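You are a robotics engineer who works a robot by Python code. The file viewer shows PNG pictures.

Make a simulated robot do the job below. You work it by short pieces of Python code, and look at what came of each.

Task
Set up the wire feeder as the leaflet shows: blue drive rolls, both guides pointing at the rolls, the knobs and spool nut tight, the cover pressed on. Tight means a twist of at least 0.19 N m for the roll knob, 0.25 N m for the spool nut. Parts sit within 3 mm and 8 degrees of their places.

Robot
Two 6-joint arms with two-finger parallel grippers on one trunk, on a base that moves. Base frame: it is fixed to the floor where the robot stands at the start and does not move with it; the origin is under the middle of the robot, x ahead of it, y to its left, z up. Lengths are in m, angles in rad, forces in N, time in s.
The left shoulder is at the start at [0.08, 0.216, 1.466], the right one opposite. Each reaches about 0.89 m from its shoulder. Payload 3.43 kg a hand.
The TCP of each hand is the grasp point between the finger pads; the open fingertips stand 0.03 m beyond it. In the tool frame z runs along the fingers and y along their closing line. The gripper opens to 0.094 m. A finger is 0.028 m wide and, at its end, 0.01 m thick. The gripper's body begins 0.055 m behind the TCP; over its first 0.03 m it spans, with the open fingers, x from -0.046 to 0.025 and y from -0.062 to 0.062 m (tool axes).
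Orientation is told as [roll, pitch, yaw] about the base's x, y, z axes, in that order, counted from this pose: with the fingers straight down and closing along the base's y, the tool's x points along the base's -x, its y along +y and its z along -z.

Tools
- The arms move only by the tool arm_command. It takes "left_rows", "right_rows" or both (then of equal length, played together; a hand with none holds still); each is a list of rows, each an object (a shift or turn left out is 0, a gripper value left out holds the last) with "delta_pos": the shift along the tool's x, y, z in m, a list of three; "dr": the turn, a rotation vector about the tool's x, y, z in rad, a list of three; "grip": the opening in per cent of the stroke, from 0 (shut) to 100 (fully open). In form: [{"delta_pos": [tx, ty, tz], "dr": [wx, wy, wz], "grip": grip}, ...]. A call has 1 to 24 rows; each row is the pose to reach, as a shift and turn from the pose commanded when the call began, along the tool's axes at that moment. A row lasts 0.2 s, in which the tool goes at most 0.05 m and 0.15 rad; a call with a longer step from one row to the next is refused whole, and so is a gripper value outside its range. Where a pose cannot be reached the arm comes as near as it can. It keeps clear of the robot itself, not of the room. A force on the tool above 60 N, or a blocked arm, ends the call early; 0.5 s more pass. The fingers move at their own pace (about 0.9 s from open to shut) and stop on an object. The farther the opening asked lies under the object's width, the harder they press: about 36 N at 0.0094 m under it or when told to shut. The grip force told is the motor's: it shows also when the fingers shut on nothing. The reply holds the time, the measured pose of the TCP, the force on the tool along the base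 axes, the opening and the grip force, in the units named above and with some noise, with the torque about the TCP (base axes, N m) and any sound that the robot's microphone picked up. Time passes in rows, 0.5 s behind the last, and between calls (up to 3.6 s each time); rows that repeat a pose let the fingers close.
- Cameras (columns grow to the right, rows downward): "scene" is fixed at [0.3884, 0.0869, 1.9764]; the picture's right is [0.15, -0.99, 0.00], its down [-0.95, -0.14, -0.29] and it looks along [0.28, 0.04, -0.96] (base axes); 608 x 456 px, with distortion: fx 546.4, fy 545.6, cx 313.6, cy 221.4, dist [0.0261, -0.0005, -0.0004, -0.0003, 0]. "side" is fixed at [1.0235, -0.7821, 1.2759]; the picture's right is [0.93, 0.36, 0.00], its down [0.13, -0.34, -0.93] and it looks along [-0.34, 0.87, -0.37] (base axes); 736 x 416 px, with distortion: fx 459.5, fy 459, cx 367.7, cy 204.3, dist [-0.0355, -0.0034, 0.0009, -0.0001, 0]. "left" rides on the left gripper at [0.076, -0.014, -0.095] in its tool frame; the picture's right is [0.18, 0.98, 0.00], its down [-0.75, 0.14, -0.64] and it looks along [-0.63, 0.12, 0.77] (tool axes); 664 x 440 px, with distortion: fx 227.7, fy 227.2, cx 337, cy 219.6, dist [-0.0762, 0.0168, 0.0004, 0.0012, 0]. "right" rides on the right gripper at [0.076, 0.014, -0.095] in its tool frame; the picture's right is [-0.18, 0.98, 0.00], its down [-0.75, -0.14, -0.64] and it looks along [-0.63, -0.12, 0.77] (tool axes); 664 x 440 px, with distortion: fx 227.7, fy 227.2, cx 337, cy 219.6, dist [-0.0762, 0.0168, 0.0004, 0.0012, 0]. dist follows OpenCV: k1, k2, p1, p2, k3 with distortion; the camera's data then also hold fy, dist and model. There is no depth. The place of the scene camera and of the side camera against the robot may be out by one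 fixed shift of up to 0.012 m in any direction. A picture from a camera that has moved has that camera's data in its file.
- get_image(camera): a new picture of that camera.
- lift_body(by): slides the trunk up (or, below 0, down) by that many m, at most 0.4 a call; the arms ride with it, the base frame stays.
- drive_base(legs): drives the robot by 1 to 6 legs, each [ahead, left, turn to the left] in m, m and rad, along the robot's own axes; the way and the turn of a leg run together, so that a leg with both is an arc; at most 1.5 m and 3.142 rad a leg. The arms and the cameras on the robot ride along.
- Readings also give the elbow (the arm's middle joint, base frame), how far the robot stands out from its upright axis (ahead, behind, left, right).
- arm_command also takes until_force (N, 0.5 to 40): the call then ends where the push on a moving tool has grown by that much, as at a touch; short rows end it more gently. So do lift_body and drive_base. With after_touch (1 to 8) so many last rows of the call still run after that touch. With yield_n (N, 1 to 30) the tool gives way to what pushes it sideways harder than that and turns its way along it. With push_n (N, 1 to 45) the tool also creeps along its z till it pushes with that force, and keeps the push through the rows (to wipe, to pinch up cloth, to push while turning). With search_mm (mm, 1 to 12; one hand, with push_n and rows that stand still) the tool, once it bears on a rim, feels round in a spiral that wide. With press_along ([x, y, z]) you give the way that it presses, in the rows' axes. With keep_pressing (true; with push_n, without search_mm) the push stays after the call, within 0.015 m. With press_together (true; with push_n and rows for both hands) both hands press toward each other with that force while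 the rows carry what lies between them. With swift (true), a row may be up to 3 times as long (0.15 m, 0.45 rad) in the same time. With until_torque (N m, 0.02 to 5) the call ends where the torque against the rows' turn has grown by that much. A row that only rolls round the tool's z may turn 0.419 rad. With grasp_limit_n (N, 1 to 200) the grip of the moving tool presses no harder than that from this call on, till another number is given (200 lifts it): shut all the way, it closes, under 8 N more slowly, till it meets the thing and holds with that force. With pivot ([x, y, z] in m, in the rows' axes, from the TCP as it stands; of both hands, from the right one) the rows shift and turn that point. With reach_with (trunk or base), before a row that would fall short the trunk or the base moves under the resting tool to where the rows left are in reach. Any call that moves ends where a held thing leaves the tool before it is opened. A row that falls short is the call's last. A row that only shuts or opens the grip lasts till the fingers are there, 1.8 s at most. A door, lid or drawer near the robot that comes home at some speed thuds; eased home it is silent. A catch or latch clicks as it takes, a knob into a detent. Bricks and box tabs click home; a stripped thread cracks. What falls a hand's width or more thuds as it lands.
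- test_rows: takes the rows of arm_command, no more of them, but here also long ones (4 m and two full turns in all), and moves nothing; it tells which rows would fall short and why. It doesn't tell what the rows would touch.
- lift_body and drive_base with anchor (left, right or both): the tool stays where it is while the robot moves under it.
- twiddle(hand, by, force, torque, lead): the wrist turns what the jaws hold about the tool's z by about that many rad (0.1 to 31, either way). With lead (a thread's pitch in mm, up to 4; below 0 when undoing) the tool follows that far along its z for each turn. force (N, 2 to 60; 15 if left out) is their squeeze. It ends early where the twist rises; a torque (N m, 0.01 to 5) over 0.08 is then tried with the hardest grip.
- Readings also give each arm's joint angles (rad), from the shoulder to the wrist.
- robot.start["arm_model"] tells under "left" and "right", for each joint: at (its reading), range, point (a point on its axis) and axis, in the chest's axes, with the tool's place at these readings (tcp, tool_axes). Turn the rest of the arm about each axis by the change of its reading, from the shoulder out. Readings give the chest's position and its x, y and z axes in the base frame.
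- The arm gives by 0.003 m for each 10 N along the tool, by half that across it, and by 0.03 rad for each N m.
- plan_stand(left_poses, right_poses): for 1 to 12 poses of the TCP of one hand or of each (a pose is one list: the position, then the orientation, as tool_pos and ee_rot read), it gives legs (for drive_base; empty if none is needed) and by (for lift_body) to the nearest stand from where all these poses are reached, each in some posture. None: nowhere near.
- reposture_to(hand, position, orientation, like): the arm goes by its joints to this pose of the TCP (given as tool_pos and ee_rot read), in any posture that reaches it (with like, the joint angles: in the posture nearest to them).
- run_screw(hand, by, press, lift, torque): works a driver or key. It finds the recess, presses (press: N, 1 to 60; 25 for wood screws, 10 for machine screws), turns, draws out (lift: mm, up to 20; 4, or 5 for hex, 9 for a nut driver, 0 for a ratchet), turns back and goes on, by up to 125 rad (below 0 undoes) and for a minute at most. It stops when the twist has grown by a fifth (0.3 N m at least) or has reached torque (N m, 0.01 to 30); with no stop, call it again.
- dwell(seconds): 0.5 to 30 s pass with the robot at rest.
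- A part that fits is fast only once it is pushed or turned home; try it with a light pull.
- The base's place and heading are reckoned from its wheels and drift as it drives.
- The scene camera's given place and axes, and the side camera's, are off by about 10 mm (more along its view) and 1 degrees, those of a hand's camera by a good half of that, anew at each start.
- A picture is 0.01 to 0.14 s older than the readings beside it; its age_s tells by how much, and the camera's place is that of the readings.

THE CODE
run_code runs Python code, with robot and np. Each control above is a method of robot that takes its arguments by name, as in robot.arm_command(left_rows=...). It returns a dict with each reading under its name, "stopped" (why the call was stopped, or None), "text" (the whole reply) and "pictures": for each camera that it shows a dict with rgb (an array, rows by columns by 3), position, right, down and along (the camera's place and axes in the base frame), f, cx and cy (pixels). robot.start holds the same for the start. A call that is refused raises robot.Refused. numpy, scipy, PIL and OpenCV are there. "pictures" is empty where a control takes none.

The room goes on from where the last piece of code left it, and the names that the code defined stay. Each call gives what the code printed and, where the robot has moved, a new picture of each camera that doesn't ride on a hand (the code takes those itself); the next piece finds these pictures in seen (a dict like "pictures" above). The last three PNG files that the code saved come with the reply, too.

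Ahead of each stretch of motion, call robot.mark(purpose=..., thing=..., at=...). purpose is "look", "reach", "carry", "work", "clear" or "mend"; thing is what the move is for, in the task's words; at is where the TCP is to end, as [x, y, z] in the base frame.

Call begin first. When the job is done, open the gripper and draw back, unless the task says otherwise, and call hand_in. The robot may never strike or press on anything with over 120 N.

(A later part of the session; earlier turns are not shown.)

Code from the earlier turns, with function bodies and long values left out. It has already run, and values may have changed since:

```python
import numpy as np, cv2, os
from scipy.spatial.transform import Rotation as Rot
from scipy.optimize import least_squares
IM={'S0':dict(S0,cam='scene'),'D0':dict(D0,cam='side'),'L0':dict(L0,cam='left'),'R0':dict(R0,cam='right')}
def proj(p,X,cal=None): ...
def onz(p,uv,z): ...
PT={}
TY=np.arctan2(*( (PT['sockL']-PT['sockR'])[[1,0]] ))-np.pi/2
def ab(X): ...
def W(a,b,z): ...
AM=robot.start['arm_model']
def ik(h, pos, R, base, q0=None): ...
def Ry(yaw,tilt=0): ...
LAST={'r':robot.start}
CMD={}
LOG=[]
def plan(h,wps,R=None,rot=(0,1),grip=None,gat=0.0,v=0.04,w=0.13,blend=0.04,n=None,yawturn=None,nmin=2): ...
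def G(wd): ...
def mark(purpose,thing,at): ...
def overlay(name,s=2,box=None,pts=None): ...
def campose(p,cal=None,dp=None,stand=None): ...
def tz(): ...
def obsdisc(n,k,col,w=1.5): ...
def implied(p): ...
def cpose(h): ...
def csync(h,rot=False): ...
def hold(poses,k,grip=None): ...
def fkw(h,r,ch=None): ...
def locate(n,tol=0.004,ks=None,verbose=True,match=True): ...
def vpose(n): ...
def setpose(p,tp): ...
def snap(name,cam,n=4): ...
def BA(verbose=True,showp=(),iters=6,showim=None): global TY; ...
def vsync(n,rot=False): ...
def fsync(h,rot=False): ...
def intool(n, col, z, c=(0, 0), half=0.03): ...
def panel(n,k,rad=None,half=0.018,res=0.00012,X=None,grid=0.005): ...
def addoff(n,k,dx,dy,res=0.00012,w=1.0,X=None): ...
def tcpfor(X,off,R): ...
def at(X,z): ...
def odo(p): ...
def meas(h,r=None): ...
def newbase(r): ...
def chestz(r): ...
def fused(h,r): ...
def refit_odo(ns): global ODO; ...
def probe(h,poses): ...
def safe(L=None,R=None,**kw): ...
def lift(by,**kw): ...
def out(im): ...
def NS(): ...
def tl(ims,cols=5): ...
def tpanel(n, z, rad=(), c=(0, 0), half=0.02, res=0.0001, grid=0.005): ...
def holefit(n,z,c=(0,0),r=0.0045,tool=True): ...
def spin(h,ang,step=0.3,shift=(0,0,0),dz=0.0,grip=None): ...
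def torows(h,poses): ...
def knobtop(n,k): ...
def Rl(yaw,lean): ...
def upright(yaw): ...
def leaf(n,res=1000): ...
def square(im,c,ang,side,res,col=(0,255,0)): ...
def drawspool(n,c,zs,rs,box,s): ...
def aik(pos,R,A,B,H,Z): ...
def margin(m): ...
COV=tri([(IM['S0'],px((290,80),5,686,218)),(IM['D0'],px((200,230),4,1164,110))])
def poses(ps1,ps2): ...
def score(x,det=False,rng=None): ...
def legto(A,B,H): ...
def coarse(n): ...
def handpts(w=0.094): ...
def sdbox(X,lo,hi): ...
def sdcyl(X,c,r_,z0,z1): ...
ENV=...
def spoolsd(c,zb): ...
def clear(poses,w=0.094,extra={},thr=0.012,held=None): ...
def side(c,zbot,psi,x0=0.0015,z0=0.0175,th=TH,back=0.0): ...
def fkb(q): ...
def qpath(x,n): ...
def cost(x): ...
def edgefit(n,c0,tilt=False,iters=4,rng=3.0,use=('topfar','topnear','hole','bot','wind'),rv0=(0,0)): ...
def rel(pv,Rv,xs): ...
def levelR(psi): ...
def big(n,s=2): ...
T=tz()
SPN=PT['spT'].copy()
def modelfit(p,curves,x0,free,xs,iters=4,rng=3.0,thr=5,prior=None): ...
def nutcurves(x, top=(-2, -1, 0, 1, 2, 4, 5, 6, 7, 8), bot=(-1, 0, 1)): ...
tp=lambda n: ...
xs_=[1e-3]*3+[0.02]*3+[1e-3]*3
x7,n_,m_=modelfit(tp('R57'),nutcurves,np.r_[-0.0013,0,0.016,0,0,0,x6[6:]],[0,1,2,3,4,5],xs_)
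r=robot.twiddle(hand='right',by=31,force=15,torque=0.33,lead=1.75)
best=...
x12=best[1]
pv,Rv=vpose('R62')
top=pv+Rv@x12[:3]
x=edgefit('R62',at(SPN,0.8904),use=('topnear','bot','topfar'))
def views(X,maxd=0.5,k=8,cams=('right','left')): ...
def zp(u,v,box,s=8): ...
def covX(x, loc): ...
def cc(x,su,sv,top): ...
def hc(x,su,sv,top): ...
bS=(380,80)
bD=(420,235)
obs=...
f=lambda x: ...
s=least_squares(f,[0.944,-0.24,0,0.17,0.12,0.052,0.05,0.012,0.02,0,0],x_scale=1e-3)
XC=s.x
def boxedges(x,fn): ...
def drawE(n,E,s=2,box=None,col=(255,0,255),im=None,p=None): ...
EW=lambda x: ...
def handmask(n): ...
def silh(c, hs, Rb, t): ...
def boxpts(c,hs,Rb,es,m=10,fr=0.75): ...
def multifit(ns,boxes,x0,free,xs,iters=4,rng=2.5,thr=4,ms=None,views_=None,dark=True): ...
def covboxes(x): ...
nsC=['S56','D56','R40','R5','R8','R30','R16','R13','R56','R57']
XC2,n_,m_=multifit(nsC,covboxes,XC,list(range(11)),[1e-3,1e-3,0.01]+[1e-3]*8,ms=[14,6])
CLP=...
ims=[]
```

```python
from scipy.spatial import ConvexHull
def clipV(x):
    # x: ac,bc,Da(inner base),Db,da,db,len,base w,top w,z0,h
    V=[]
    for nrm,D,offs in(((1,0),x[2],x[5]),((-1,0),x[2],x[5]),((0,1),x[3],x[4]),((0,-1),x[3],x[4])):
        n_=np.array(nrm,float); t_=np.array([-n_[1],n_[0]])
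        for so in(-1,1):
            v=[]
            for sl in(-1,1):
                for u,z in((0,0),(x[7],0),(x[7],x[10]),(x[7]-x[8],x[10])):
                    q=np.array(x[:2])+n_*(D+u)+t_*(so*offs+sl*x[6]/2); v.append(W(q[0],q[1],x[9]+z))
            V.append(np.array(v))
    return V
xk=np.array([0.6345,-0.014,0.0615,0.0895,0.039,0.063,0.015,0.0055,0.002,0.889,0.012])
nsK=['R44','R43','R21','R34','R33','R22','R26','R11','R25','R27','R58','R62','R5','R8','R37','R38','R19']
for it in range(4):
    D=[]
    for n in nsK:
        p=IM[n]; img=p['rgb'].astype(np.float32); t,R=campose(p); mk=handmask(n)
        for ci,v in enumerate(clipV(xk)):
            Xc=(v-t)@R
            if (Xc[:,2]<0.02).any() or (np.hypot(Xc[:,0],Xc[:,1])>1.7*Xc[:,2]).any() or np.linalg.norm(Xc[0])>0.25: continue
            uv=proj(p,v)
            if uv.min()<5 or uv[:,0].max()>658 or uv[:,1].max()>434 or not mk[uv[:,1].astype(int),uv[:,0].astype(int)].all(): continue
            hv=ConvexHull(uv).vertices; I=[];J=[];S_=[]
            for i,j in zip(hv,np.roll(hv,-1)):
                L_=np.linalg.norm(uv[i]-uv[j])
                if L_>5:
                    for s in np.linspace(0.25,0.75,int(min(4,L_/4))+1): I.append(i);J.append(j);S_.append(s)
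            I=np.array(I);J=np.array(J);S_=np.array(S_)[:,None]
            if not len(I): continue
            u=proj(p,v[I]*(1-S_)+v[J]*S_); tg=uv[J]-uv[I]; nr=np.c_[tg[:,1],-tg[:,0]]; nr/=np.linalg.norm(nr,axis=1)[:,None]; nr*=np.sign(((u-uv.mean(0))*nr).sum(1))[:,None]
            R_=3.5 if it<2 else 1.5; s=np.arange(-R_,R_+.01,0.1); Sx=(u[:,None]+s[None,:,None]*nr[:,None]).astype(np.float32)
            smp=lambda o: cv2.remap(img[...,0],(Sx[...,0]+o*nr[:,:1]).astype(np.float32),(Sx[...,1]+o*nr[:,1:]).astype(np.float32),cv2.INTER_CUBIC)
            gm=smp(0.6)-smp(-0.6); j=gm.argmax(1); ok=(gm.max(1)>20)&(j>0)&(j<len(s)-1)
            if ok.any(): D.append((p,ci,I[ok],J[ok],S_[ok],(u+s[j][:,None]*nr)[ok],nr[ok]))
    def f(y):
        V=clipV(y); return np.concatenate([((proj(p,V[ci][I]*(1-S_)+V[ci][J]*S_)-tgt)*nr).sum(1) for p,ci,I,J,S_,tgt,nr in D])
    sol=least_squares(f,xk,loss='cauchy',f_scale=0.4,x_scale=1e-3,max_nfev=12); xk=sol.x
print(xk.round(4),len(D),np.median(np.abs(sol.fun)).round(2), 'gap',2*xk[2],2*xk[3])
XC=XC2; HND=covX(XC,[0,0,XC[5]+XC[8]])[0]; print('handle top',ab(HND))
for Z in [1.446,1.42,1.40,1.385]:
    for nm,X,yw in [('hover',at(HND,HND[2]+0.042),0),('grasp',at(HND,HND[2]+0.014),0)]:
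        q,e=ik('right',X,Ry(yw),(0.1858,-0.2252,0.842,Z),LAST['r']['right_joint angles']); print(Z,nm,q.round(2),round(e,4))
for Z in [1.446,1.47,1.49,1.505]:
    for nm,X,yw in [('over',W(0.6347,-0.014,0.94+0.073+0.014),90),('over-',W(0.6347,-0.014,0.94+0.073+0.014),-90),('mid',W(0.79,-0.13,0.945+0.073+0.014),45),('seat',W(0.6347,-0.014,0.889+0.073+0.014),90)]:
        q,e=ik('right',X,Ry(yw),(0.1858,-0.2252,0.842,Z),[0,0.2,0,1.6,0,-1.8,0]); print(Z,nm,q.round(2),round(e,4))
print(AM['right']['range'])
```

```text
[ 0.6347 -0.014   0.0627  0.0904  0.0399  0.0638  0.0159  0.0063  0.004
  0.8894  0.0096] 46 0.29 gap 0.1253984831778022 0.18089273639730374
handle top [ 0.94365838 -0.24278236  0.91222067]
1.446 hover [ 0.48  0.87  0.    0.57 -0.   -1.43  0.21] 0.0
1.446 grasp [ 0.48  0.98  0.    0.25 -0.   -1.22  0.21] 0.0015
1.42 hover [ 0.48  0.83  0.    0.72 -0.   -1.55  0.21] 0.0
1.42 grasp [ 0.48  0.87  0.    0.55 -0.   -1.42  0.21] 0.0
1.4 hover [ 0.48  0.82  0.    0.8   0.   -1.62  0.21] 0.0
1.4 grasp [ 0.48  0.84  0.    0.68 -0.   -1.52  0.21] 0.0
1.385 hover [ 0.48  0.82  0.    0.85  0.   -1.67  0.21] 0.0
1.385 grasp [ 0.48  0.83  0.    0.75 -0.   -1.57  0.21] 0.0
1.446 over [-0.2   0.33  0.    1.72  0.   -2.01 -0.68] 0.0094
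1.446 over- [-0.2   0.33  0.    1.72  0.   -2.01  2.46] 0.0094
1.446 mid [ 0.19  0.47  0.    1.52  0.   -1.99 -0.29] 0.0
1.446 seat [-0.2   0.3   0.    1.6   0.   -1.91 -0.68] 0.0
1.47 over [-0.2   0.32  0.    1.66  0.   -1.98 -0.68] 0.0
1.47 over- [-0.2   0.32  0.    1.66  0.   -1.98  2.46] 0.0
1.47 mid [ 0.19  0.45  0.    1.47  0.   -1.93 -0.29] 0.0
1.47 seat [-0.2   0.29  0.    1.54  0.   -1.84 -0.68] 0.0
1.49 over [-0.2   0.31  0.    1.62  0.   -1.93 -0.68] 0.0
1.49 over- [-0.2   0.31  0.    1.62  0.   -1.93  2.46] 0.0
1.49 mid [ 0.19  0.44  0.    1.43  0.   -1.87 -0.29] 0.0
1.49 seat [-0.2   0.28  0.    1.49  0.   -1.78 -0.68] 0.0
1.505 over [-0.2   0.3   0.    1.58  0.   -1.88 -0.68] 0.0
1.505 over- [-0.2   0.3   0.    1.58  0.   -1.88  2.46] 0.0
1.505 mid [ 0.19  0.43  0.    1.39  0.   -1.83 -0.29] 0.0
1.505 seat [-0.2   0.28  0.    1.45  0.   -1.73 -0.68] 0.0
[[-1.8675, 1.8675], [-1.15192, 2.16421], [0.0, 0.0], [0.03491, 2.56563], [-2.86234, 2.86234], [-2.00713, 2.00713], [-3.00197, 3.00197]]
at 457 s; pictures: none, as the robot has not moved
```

```python
vsync('R62',True)
p0,R0_=CMD['right']; RC=Ry(np.degrees(XC[2]))
hov=tcpfor(at(HND,0.990),[-0.0007,0,0],RC)
wps=[at(p0,1.012),W(0.79,-0.06,1.005),hov]
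P=plan('right',wps,RC,rot=(0.1,0.9),v=0.04,blend=0.02,grip=G(0.040),gat=0.3)
def nutsd(X):
    d=np.c_[np.hypot(X[:,0]-0.6247,X[:,1]-0.152)-0.02,np.abs(X[:,2]-0.947)-0.0097]; return np.linalg.norm(np.maximum(d,0),axis=1)+np.minimum(d.max(1),0)
ENV['nut']=nutsd; ENV['spool']=spoolsd(SPN,0.8914)
for i,(p,R,g) in enumerate(P[:5]): print(ab(p).round(3),g)
print(len(P),clear(P,w=0.058,thr=0.015))
mark('reach','cover',hov-[0,0,0.036])
r=safe(R=P)
assert r['stopped'] is None
r=lift(-0.036)
snap('R63','right'); locate('R63'); pv,Rv=vpose('R63'); print(ab(pv))
out(drawE('R63',EW(XC),2))
```

```text
R62 vis [0.6252 0.1521 0.9707] minus cmd [ 0.2 -1.3 -0.2] mrad [-0.6 -0.3 -0.2]
[0.625 0.152 0.98 ] None
[0.629 0.147 1.008] None
[0.652 0.118 1.011] None
[0.676 0.087 1.01 ] None
[0.699 0.057 1.009] None
Traceback (most recent call last):
  File "code110", line 10, in <module>
    print(len(P),clear(P,w=0.058,thr=0.015))
                 ~~~~~^^^^^^^^^^^^^^^^^^^^^
  File "code77", line 19, in clear
    HP=handpts(w); res={}
  File "code77", line 6, in handpts
    P={'tips':np.r_[boxpts((-.014,.014),(w/2,w/2+.01),(.011,.03)),boxpts((-.014,.014),(-w/2-.01,-w/2),(.011,.03))],
                    ~~~~~~^^^^^^^^^^^^^^^^^^^^^^^^^^^^^^^^^^^^^^^
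TypeError: boxpts() missing 1 required positional argument: 'es'
at 457 s; pictures: none, as the robot has not moved
```

```python
_edgepts=boxpts
def boxpts(*a,**k):
    if isinstance(a[0],tuple):
        g=[np.linspace(l,h,max(2,int(abs(h-l)/0.005)+1)) for l,h in a[:3]]
        return np.stack(np.meshgrid(*g),-1).reshape(-1,3)
    return _edgepts(*a,**k)
# straight up first, so the fingertips are clear of the nut before the hand moves sideways
wps=[at(p0,1.015),W(0.79,-0.06,1.005),hov]
P=plan('right',wps,RC,rot=(0.1,0.9),v=0.04,blend=0.018,grip=G(0.040),gat=0.3)
cl=clear(P,w=0.058,thr=0.015); print(len(P),cl)
assert all(v[0]>0.004 for v in cl.values())
mark('reach','cover',hov-[0,0,0.036])
r=safe(R=P)
assert r['stopped'] is None
r=lift(-0.036)
snap('R63','right'); locate('R63'); pv,Rv=vpose('R63'); print(ab(pv))
out(drawE('R63',EW(XC),2))
```

```text
16 {('tips', 'nut'): (0.0088, 0), ('tips', 'spool'): (0.0139, 0)}
t 460.4 stopped: None chest z 1.4464
  right ab [ 0.9416 -0.2426  0.9912] rpy [0.  0.  0.8] err [-1.4  0.2  1.2] [-0.    0.   -0.15] F [-0.4, -0.3, -0.4] T [-0.03, -0.02, 0.0] w 0.0397 0.1 q [0.483, 0.824, 0.0, 0.764, 0.002, -1.592, 0.192]
  > right joints allow a turn about the tool's z of: [2.793, -3.142]
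t 461.5 stopped: None chest z 1.4108
  left ab [0.2426 0.3084 0.9399] rpy [ 0.2 -0.1 64.5] err [-1.9  0.5  0.1] [ 0.07 -0.01  0.05] F [-0.5, -1.0, 0.2] T [0.01, 0.0, 0.02] w 0.0499 0.0 q [0.417, 0.112, 0.0, 1.862, -0.003, -1.972, 0.019]
  right ab [ 0.9424 -0.2423  0.9556] rpy [0.  0.  0.8] err [-0.5  0.5  1.6] [-0.    0.   -0.15] F [-0.5, -0.3, -0.3] T [0.0, -0.01, 0.01] w 0.0397 0.0 q [0.482, 0.826, 0.0, 0.763, 0.0, -1.59, 0.192]
dz -0.03600000000000003 [-0.742, 0.098]
R63 matched 46 [0.9 1.1 0. ]
R63 dp [-0.7 -1.  -0.2 -0.3  0.9 -1.1] rms 0.45
[ 0.94201711 -0.24456947  0.95564218]
at 461 s; pictures: scene, side, p082.png
```

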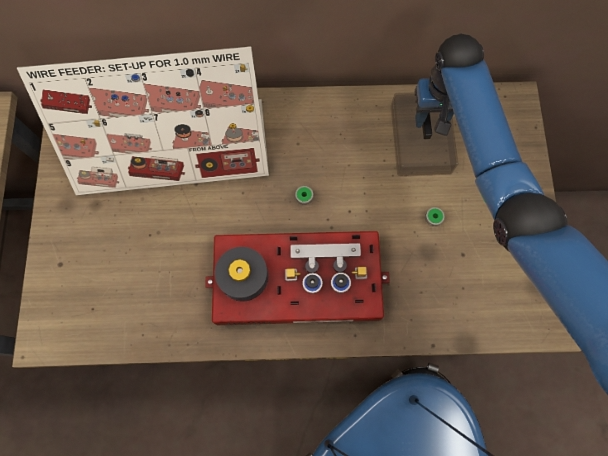

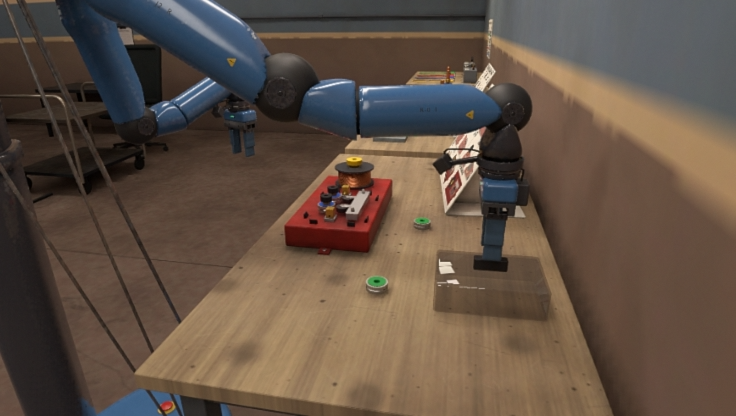

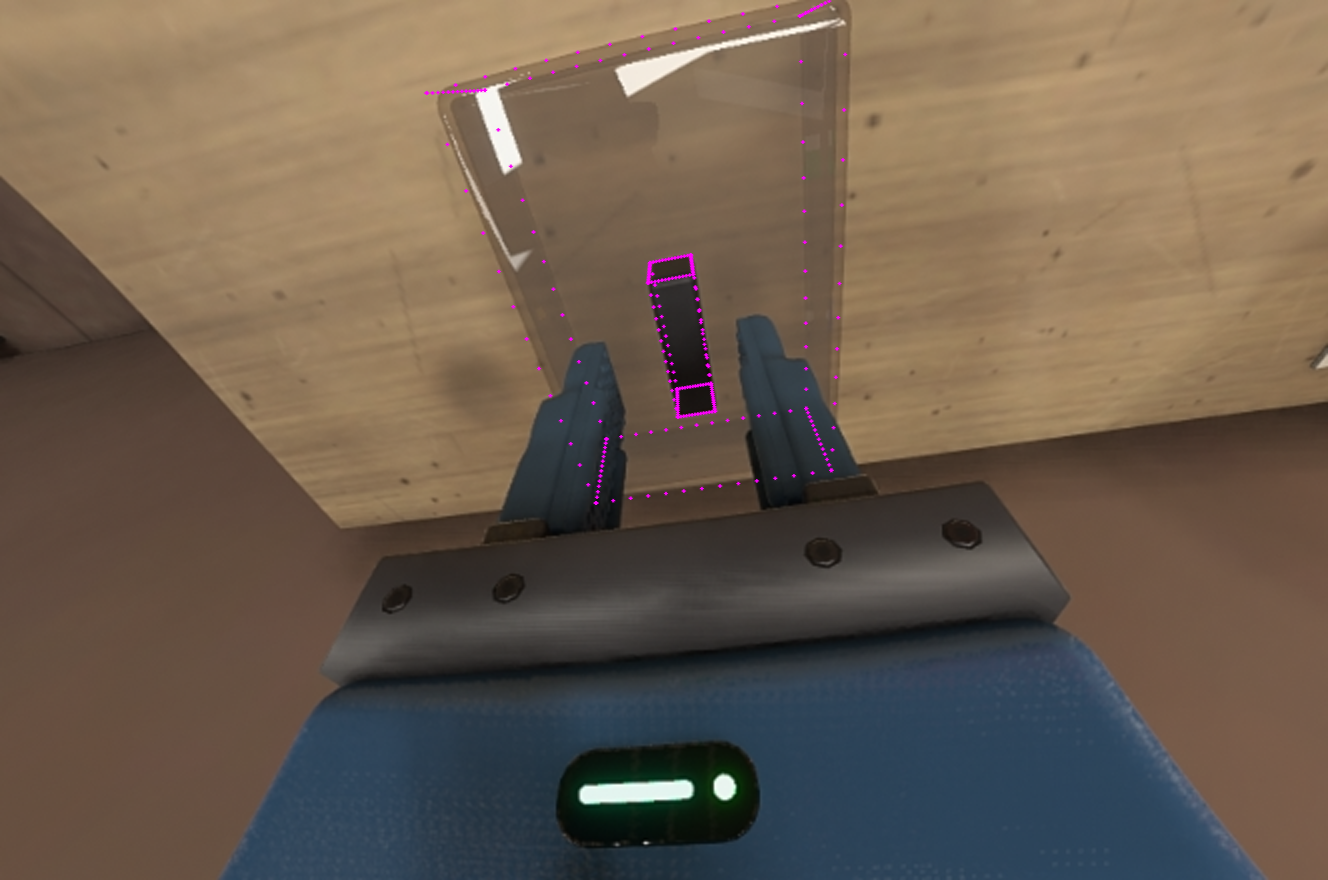

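```python
xs11=[1e-3,1e-3,0.01]+[1e-3]*8
XC3,n_,m_=multifit(['R63'],covboxes,XC,[0,1,2],xs11,ms=[16,8]); print(XC3.round(4),np.degrees(XC3[2]).round(2),n_,m_)
XC4,n_,m_=multifit(['R63'],lambda x: covboxes(x)[1:],XC,[0,1,2],xs11,ms=[10]); print('handle only',XC4[:3].round(4),np.degrees(XC4[2]).round(2),n_,m_)
HND=covX(XC3,[0,0.0006,XC3[5]+XC3[8]])[0]; print(ab(HND))
assert np.linalg.norm(XC3[:2]-XC[:2])<0.002 and abs(XC3[2]-XC[2])<0.02
vsync('R63',True)
RC=Ry(np.degrees(0.5*(XC[2]+XC3[2])))
pg=tcpfor(at(HND,T+0.053+0.003+0.03),[-0.0007,0,0],RC)
mark('reach','cover',pg)
P=plan('right',[at(pg,0.946),pg],RC,rot=(0,0.5),v=0.012,blend=0.006,nmin=4)
P=hold(P,1)+[(pg,RC,0)]
r=safe(R=P)
snap('R64','right'); locate('R64'); pv,Rv=vpose('R64'); print(ab(pv), ab(pg))
XC5,n_,m_=multifit(['R64'],covboxes,XC3,[0,1,2],xs11,ms=[16,8]); print(XC5[:3].round(4),np.degrees(XC5[2]).round(2),n_,m_)
out(drawE('R64',EW(XC5),2))
```

```text
[ 9.435e-01 -2.418e-01  1.660e-02  1.774e-01  1.205e-01  5.300e-02
  5.400e-02  1.450e-02  2.010e-02  5.000e-04  9.000e-04] 0.95 50 0.21
handle only [ 0.9435 -0.2417  0.0422] 2.42 24 0.17
[ 0.94349529 -0.24118403  0.91222067]
R63 vis [ 0.942  -0.2446  0.9556] minus cmd [-0.9 -1.8  1.6] mrad [-0.5  1.4 -4.2]
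t 463.4 stopped: None chest z 1.4108
  right ab [ 0.944  -0.2388  0.9241] rpy [-0.1 -0.2  1.1] err [ 1.2  2.4 -1.1] [-0.02 -0.24  0.2 ] F [0.1, -0.5, -0.5] T [-0.04, -0.16, -0.03] w 0.0151 36.2 q [0.476, 0.857, 0.0, 0.602, -0.002, -1.456, 0.192]
  > right joints allow a turn about the tool's z of: [2.793, -3.142]
R64 matched 55 [ 0.3  1.1 -0. ]
R64 dp [-0.6 -1.   0.4 -0.1 -0.1 -1.7] rms 0.82
[ 0.94265237 -0.2412768   0.92453935] [ 0.94279539 -0.24119559  0.92516045]
[ 0.9436 -0.2411  0.0157] 0.9 34 0.11
at 463 s; pictures: scene, side, p083.png
```

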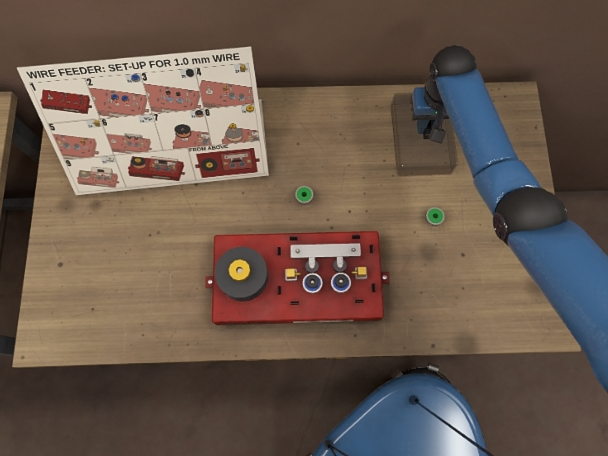

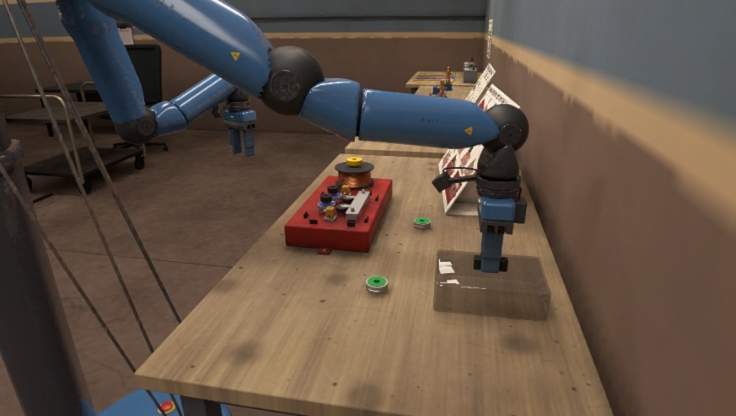

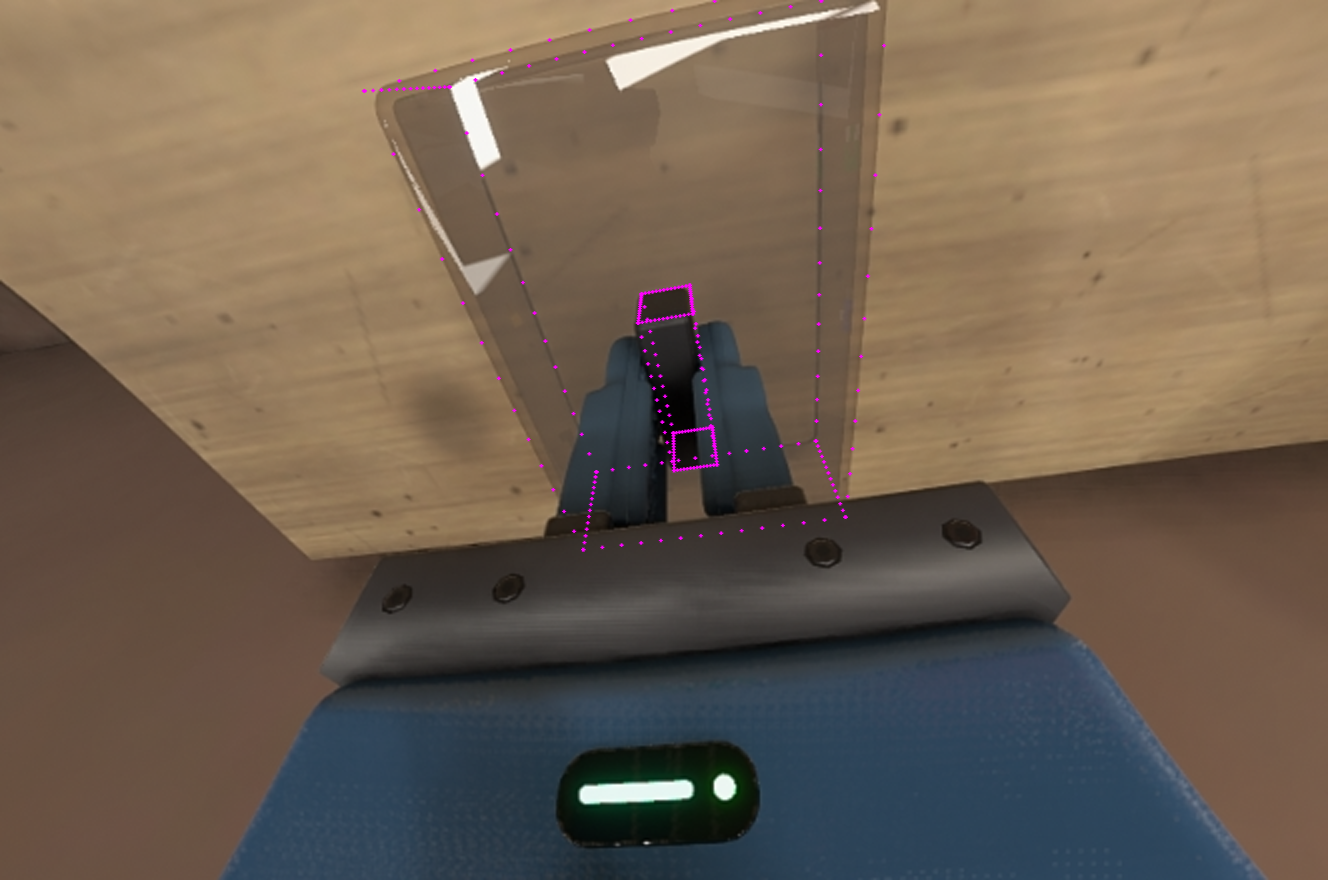

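```python
vsync('R64',True)
pv4,Rv4=vpose('R64')
cT0=Rv4.T@(covX(XC5,[0,0,0])[0]-pv4); RcT0=Rv4.T@Rot.from_euler('z',TY+XC5[2]).as_matrix()
mark('carry','cover',CMD['right'][0]+[0,0,0.082])
r=lift(0.082)
snap('R65','right'); snap('D65','side'); snap('S65','scene'); locate('R65'); pv,Rv=vpose('R65'); print(ab(pv))
def heldboxes(pv,Rv):
    def bx(y):
        Rc=Rv@Rot.from_rotvec(y[3:6]).as_matrix()@RcT0; c=pv+Rv@(np.array([0,0,0.02])+Rot.from_rotvec(y[3:6]).apply(cT0-[0,0,0.02])+y[:3]); x=XC
        return [(c+Rc@[0,0,x[5]/2],np.array([x[3],x[4],x[5]])/2,Rc),(c+Rc@[x[9],x[10],x[5]+x[8]/2],np.array(x[6:9])/2,Rc)]
    return bx
def EB(B_):
    E=[]
    for c,hs,Rb in B_:
        for ax in range(3):
            i,j=[k for k in range(3) if k!=ax]
            for si in(-1,1):
                for sj in(-1,1):
                    v=np.zeros((2,3)); v[:,ax]=[-hs[ax],hs[ax]]; v[:,i]=si*hs[i]; v[:,j]=sj*hs[j]; E.append(c+v@Rb.T)
    return np.array(E)
bx=heldboxes(pv,Rv); xs6=[1e-3]*3+[0.01]*3
for ns_ in (['R65'],['D65','S65'],['R65','D65','S65']):
    y,n_,m_=multifit(ns_,bx,np.zeros(6),list(range(6)),xs6,ms=[16,8]); print(ns_,(y[:3]*1000).round(1),np.degrees(y[3:]).round(2),n_,m_)
print(cT0.round(4),np.degrees(Rot.from_matrix(RcT0@np.diag([-1.,1,-1])).as_rotvec()).round(2))
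out(drawE('R65',EB(bx(y)),2)); out(drawE('D65',EB(bx(y)),7,(420,170,590,290)))
```

```text
R64 vis [ 0.9427 -0.2413  0.9245] minus cmd [-0.1 -0.1 -0.6] mrad [-0.7 -3.9  1.4]
t 465.0 stopped: None chest z 1.492
  left ab [0.2442 0.3092 1.0198] rpy [ 0.2  0.  64.5] err [-0.2  1.3 -2. ] [-0.04  0.03  0.05] F [0.3, 0.7, 0.8] T [-0.04, 0.01, 0.01] w 0.0499 0.1 q [0.417, 0.108, 0.0, 1.864, -0.003, -1.972, 0.019]
  right ab [ 0.9432 -0.2389  1.0059] rpy [-0.1 -0.2  1.1] err [ 0.5  2.3 -0.6] [ 0.02 -0.01  0.12] F [-0.3, -0.1, -2.2] T [-0.02, 0.0, -0.03] w 0.0151 35.5 q [0.476, 0.853, 0.0, 0.611, -0.002, -1.459, 0.192]
dz 0.08200000000000007 [-0.824, 0.016]
R65 matched 55 [0.6 1.4 0. ]
R65 dp [-0.5 -1.1 -0.  -0.5  0.7 -1.7] rms 0.44
[ 0.94235903 -0.24144717  1.00601044]
['R65'] [ 0.1 -0.9 -0.3] [-1.26 -0.21  0.  ] 41 0.08
['D65', 'S65'] [ 0.1 -1.1  0.6] [ 0.3  -1.1   1.27] 214 0.27
['R65', 'D65', 'S65'] [ 0.  -0.9  0. ] [-1.41  0.15 -0.02] 241 0.27
[-0.0006  0.0003  0.0854] [-0.08  0.22  0.13]
at 465 s; pictures: scene, side, p084.png, p085.png
```

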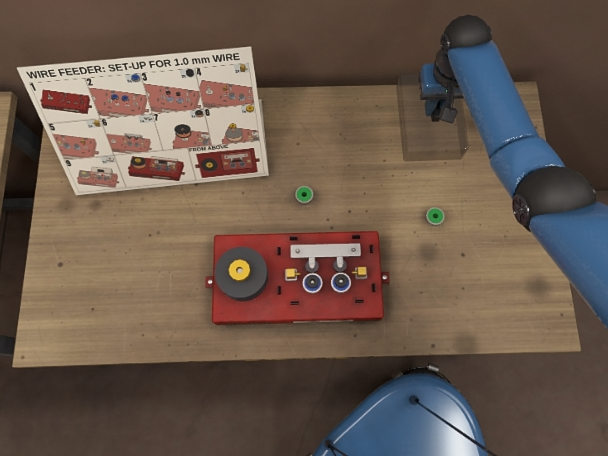

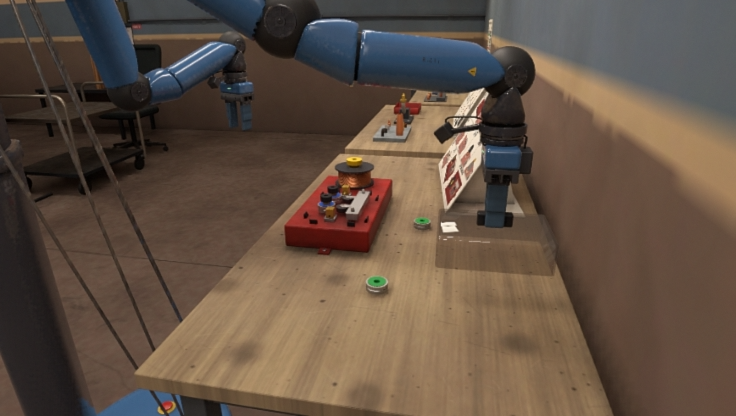

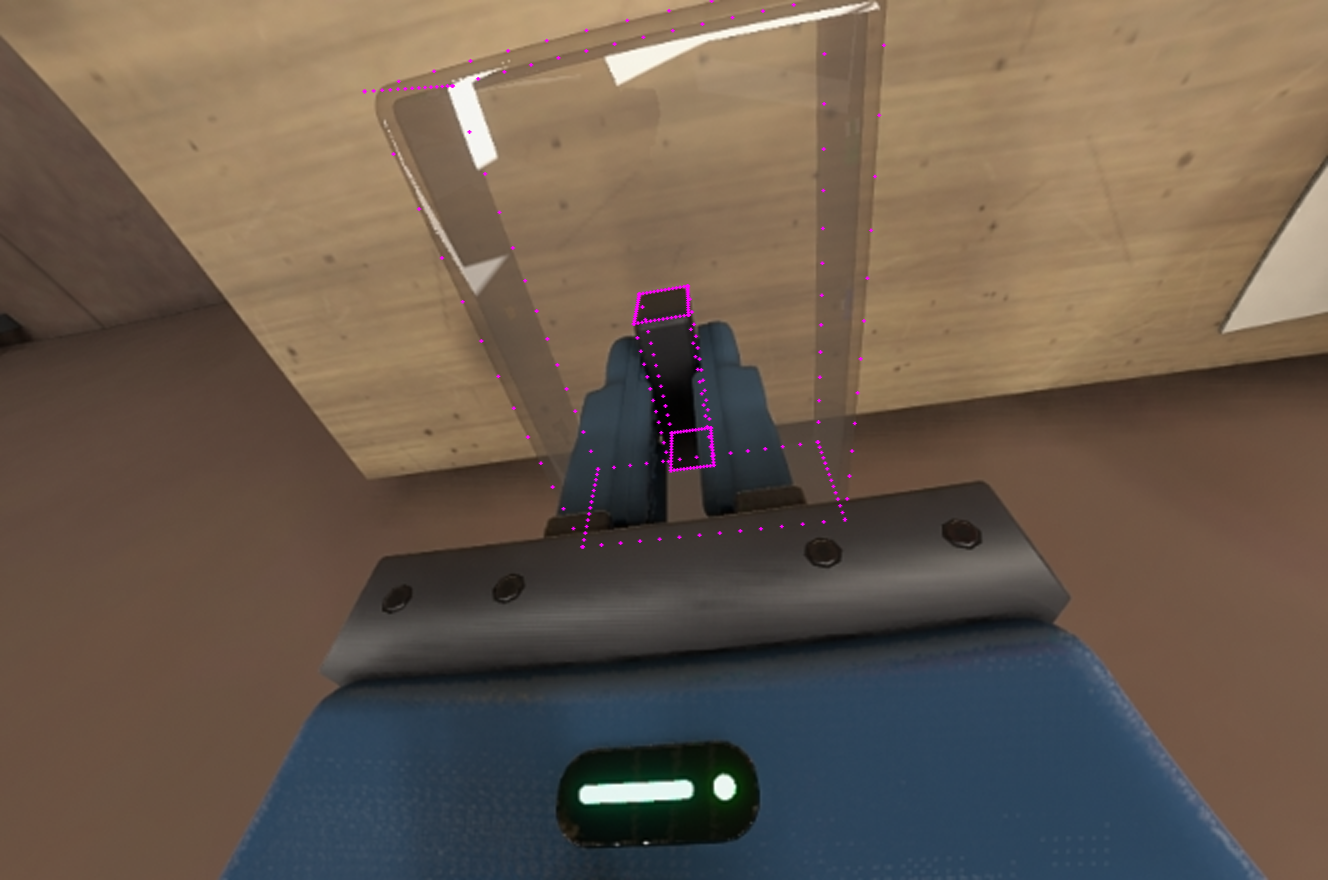

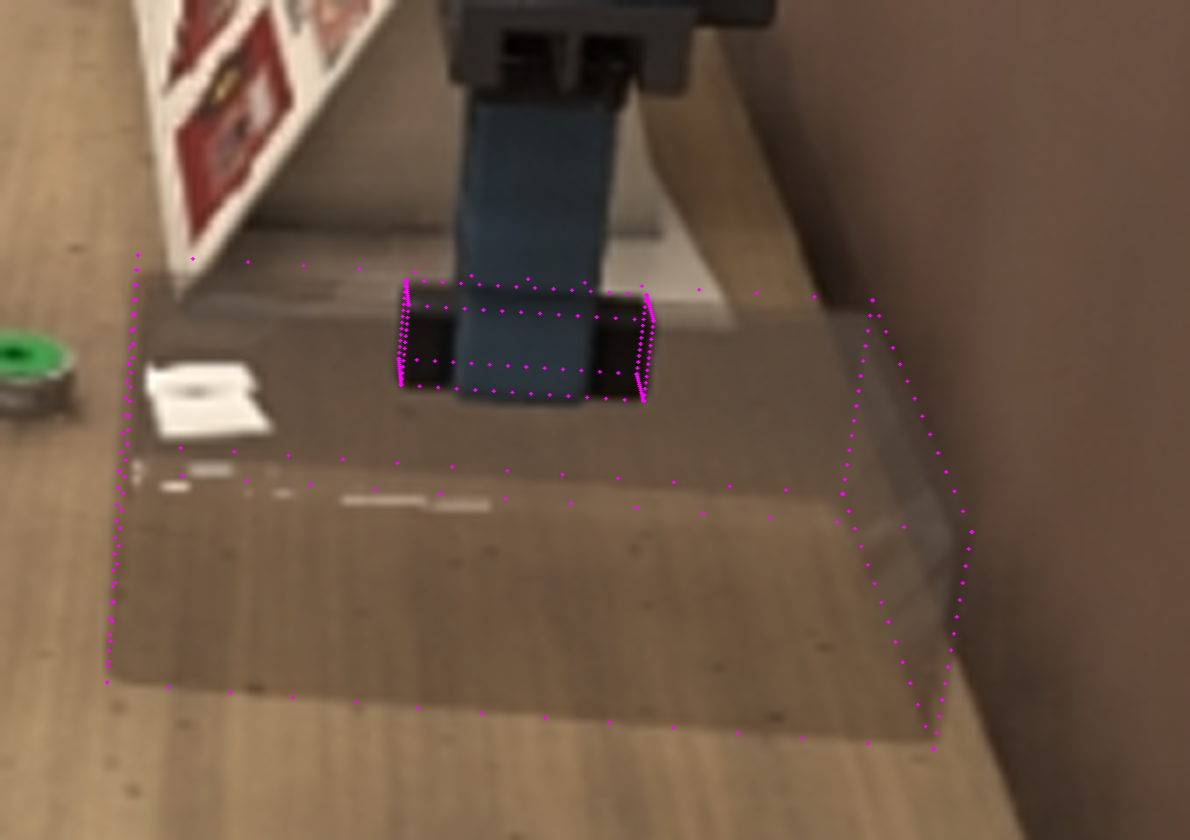

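```python
vsync('R65',True)
SEAT=W(0.6347,-0.0140,0.8894)
# tool orientation that makes the cover level with its long side along b
RCV=Rot.from_euler('z',TY+np.pi/2).as_matrix()@RcT0.T
print(np.degrees(Rot.from_matrix(RCV@Ry(90).T).as_rotvec()).round(2))
ph=tcpfor(at(SEAT,0.941),cT0,RCV)
p0=CMD['right'][0]
wps=[W(0.86,-0.19,1.032),W(0.70,-0.07,1.032),ph]
P=plan('right',wps,RCV,rot=(0.0,0.75),v=0.03,w=0.12,blend=0.04)
rim=np.array([[u,v,z] for z in(0,0.026,0.053) for u in np.linspace(-0.089,0.089,19) for v in np.linspace(-0.0605,0.0605,13) if abs(u)>0.088 or abs(v)>0.06])
heldC=cT0+rim@RcT0.T
cl=clear(P,w=0.015,thr=0.03,held=heldC); print(len(P),cl)
assert all(v[0]>0.008 for v in cl.values())
mark('carry','cover',ph)
r=safe(R=P)
snap('R66','right'); snap('D66','side'); snap('S66','scene'); locate('R66'); pv,Rv=vpose('R66')
print('cover rim centre',ab(pv+Rv@cT0).round(4),'rot err',np.degrees(Rot.from_matrix(Rv@RCV.T).as_rotvec()).round(2))
bx=heldboxes(pv,Rv)
im=drawE('R66',EB(bx(np.zeros(6))),2)
for v in clipV(xk): im=drawE('R66',[(v[2],v[6]),(v[0],v[4])],2,im=im,col=(0,255,0))
out(im); out(drawE('D66',EB(bx(np.zeros(6))),8,(270,130,410,250)))
```

```text
R65 vis [ 0.9424 -0.2414  1.006 ] minus cmd [-0.3 -0.2 -0.5] mrad [ 0.1 -0.5  0. ]
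[ 0.22 -0.04  0.13]
19 {('held', 'knobs'): (0.0159, 16), ('held', 'guideR'): (0.0282, 18), ('held', 'guideL'): (0.0265, 17), ('held', 'bar'): (0.0289, 16), ('held', 'spool'): (0.0273, 18)}
t 469.2 stopped: None chest z 1.4921
  right ab [ 0.635  -0.0122  1.0296] rpy [-0.2 -0.3 89.9] err [0.1 2.7 3.2] [ 0.15 -0.13 -0.23] F [0.7, 0.2, -1.6] T [-0.05, 0.01, -0.01] w 0.0151 35.9 q [-0.201, 0.307, 0.0, 1.62, 0.0, -1.92, -0.681]
  > right joints allow a turn about the tool's z of: [3.665, -2.269]
R66 matched 42 [0.5 1.6 0. ]
R66 dp [-0.6 -0.8 -0.1 -1.4 -0.1 -1.4] rms 0.44
cover rim centre [ 0.6341 -0.0134  0.9436] rot err [ 0.06 -0.17 -0.3 ]
at 469 s; pictures: scene, side, p086.png, p087.png
```

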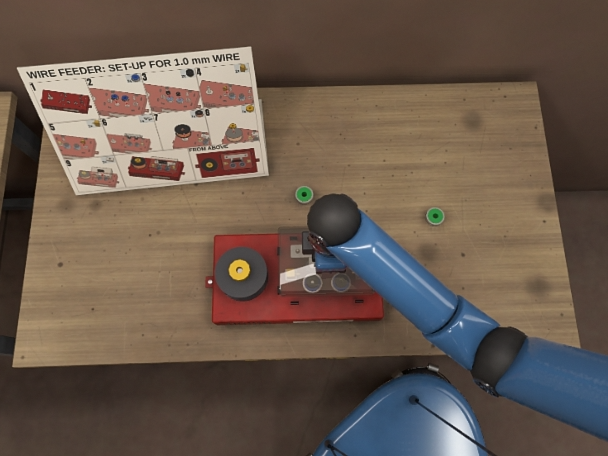

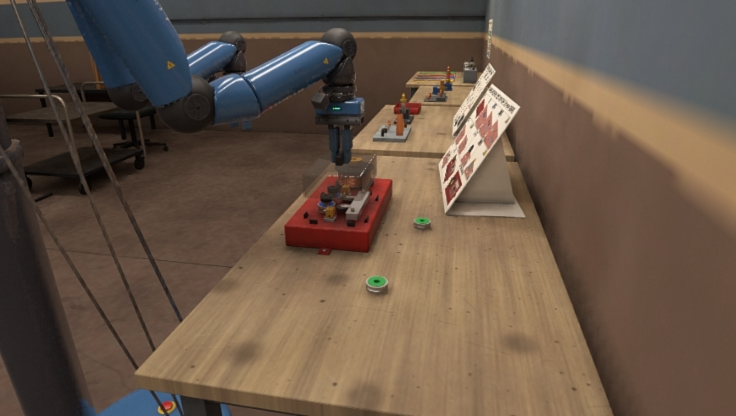

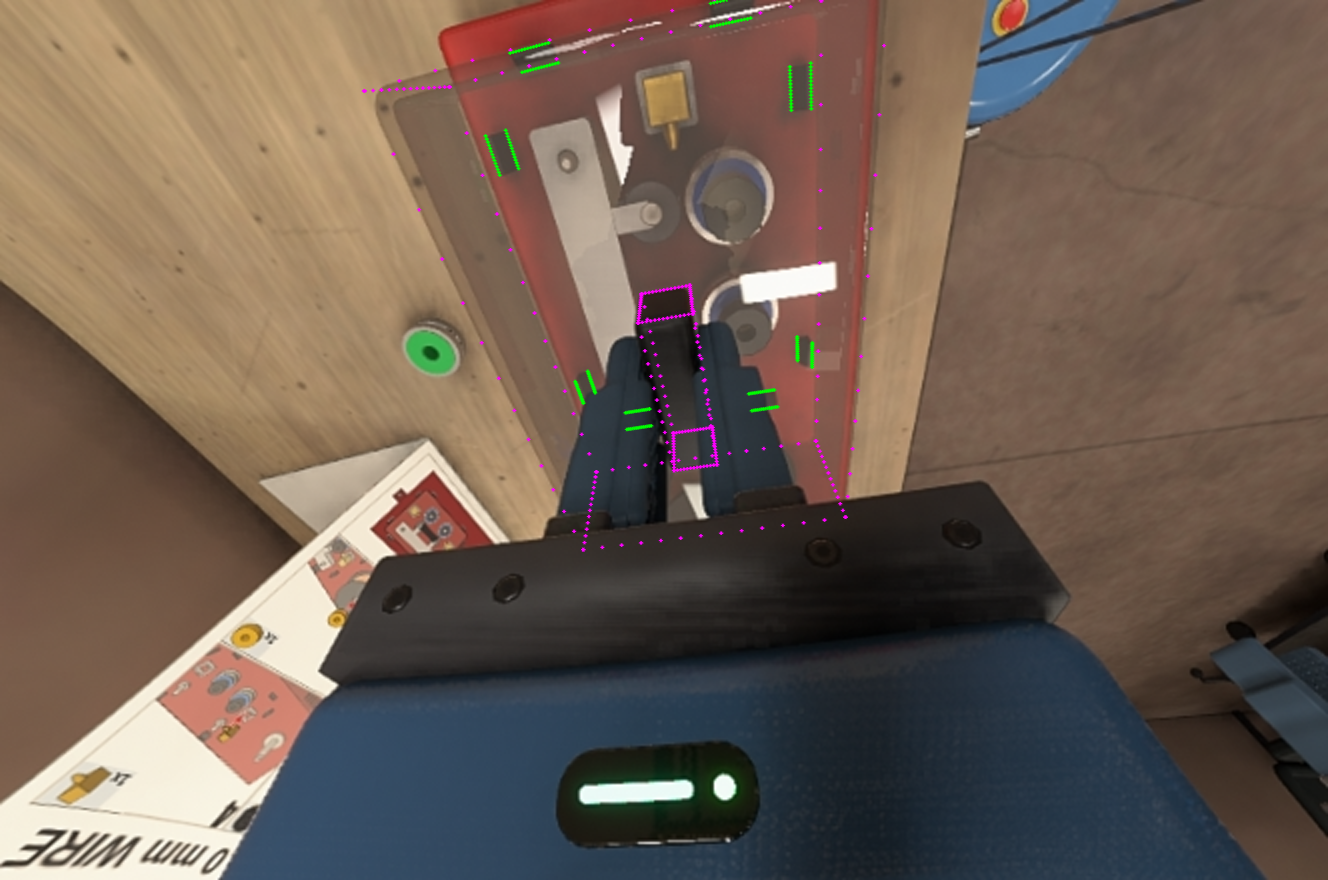

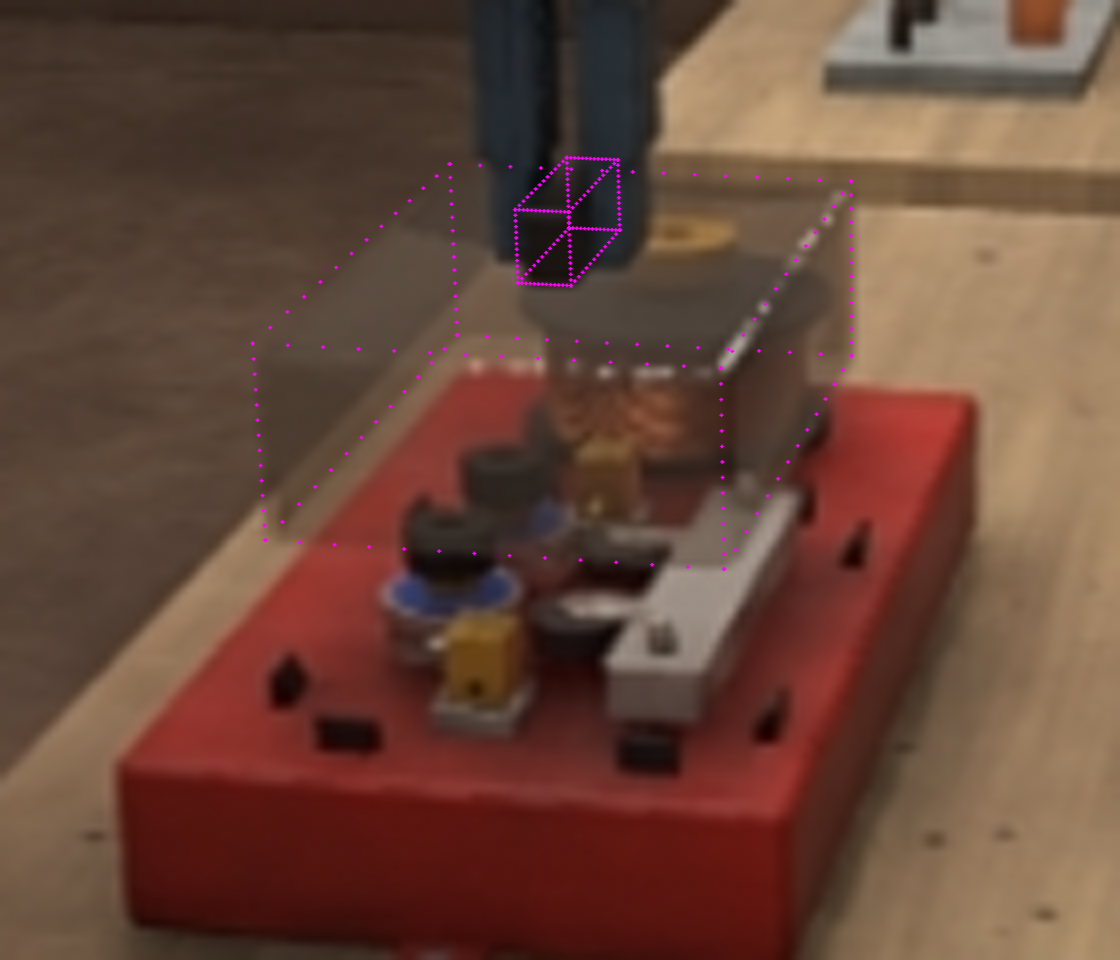

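```python
for l in LOG:
    tx=[x for x in l['text'].split('\n') if 'click' in x or 'sound' in x or 'heard' in x]
    if tx: print(l['time'],tx,l['right_contact_force'])
vsync('R66',True)
zs=np.r_[0.939,np.arange(0.934,0.9035,-0.005),np.arange(0.901,0.8865,-0.002)]
P=[(tcpfor(at(SEAT,z),cT0,RCV),RCV,None) for z in zs]
mark('carry','cover',tcpfor(SEAT,cT0,RCV))
r=safe(R=P,until_force=5)
snap('R67','right'); snap('D67','side'); snap('S67','scene'); locate('R67'); pv,Rv=vpose('R67')
print('cover rim centre',ab(pv+Rv@cT0).round(4),'rot err',np.degrees(Rot.from_matrix(Rv@RCV.T).as_rotvec()).round(2))
bx=heldboxes(pv,Rv)
im=drawE('R67',EB(bx(np.zeros(6))),2)
out(im); out(overlay('D67',8,(270,140,410,260),pts={}))
```

```text
R66 vis [ 0.634  -0.0143  1.029 ] minus cmd [-0.9  0.6  2.6] mrad [ 1.  -3.  -5.2]
t 473.1 stopped: stopped in row 16 (right hand): the force on the tool changed by as much as was asked; the commanded pose now lies on the row's line, as far along as the tool got chest z 1.4922
  right ab [ 0.6344 -0.0129  0.9741] rpy [ 0.1 -0.2 90.3] err [-0.5  2.   1.7] [-0.07  0.18  0.23] F [-4.1, -1.1, -2.8] T [0.16, -0.25, -0.03] w 0.0151 36.4 q [-0.197, 0.286, 0.0, 1.478, 0.003, -1.763, -0.693]
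  > right joints allow a turn about the tool's z of: [3.665, -2.269]
  > heard: snap
  > stopped in row 16 (right hand): the force on the tool changed by as much as was asked; the commanded pose now lies on the row's line, as far along as the tool got
R67 matched 36 [0.1 1.5 0. ]
R67 dp [-0.4 -1.3  0.1  0.1 -0.  -1.2] rms 0.08
cover rim centre [ 0.6342 -0.0146  0.8894] rot err [-0.08  0.15  0.2 ]
at 473 s; pictures: scene, side, p088.png, p089.png
```

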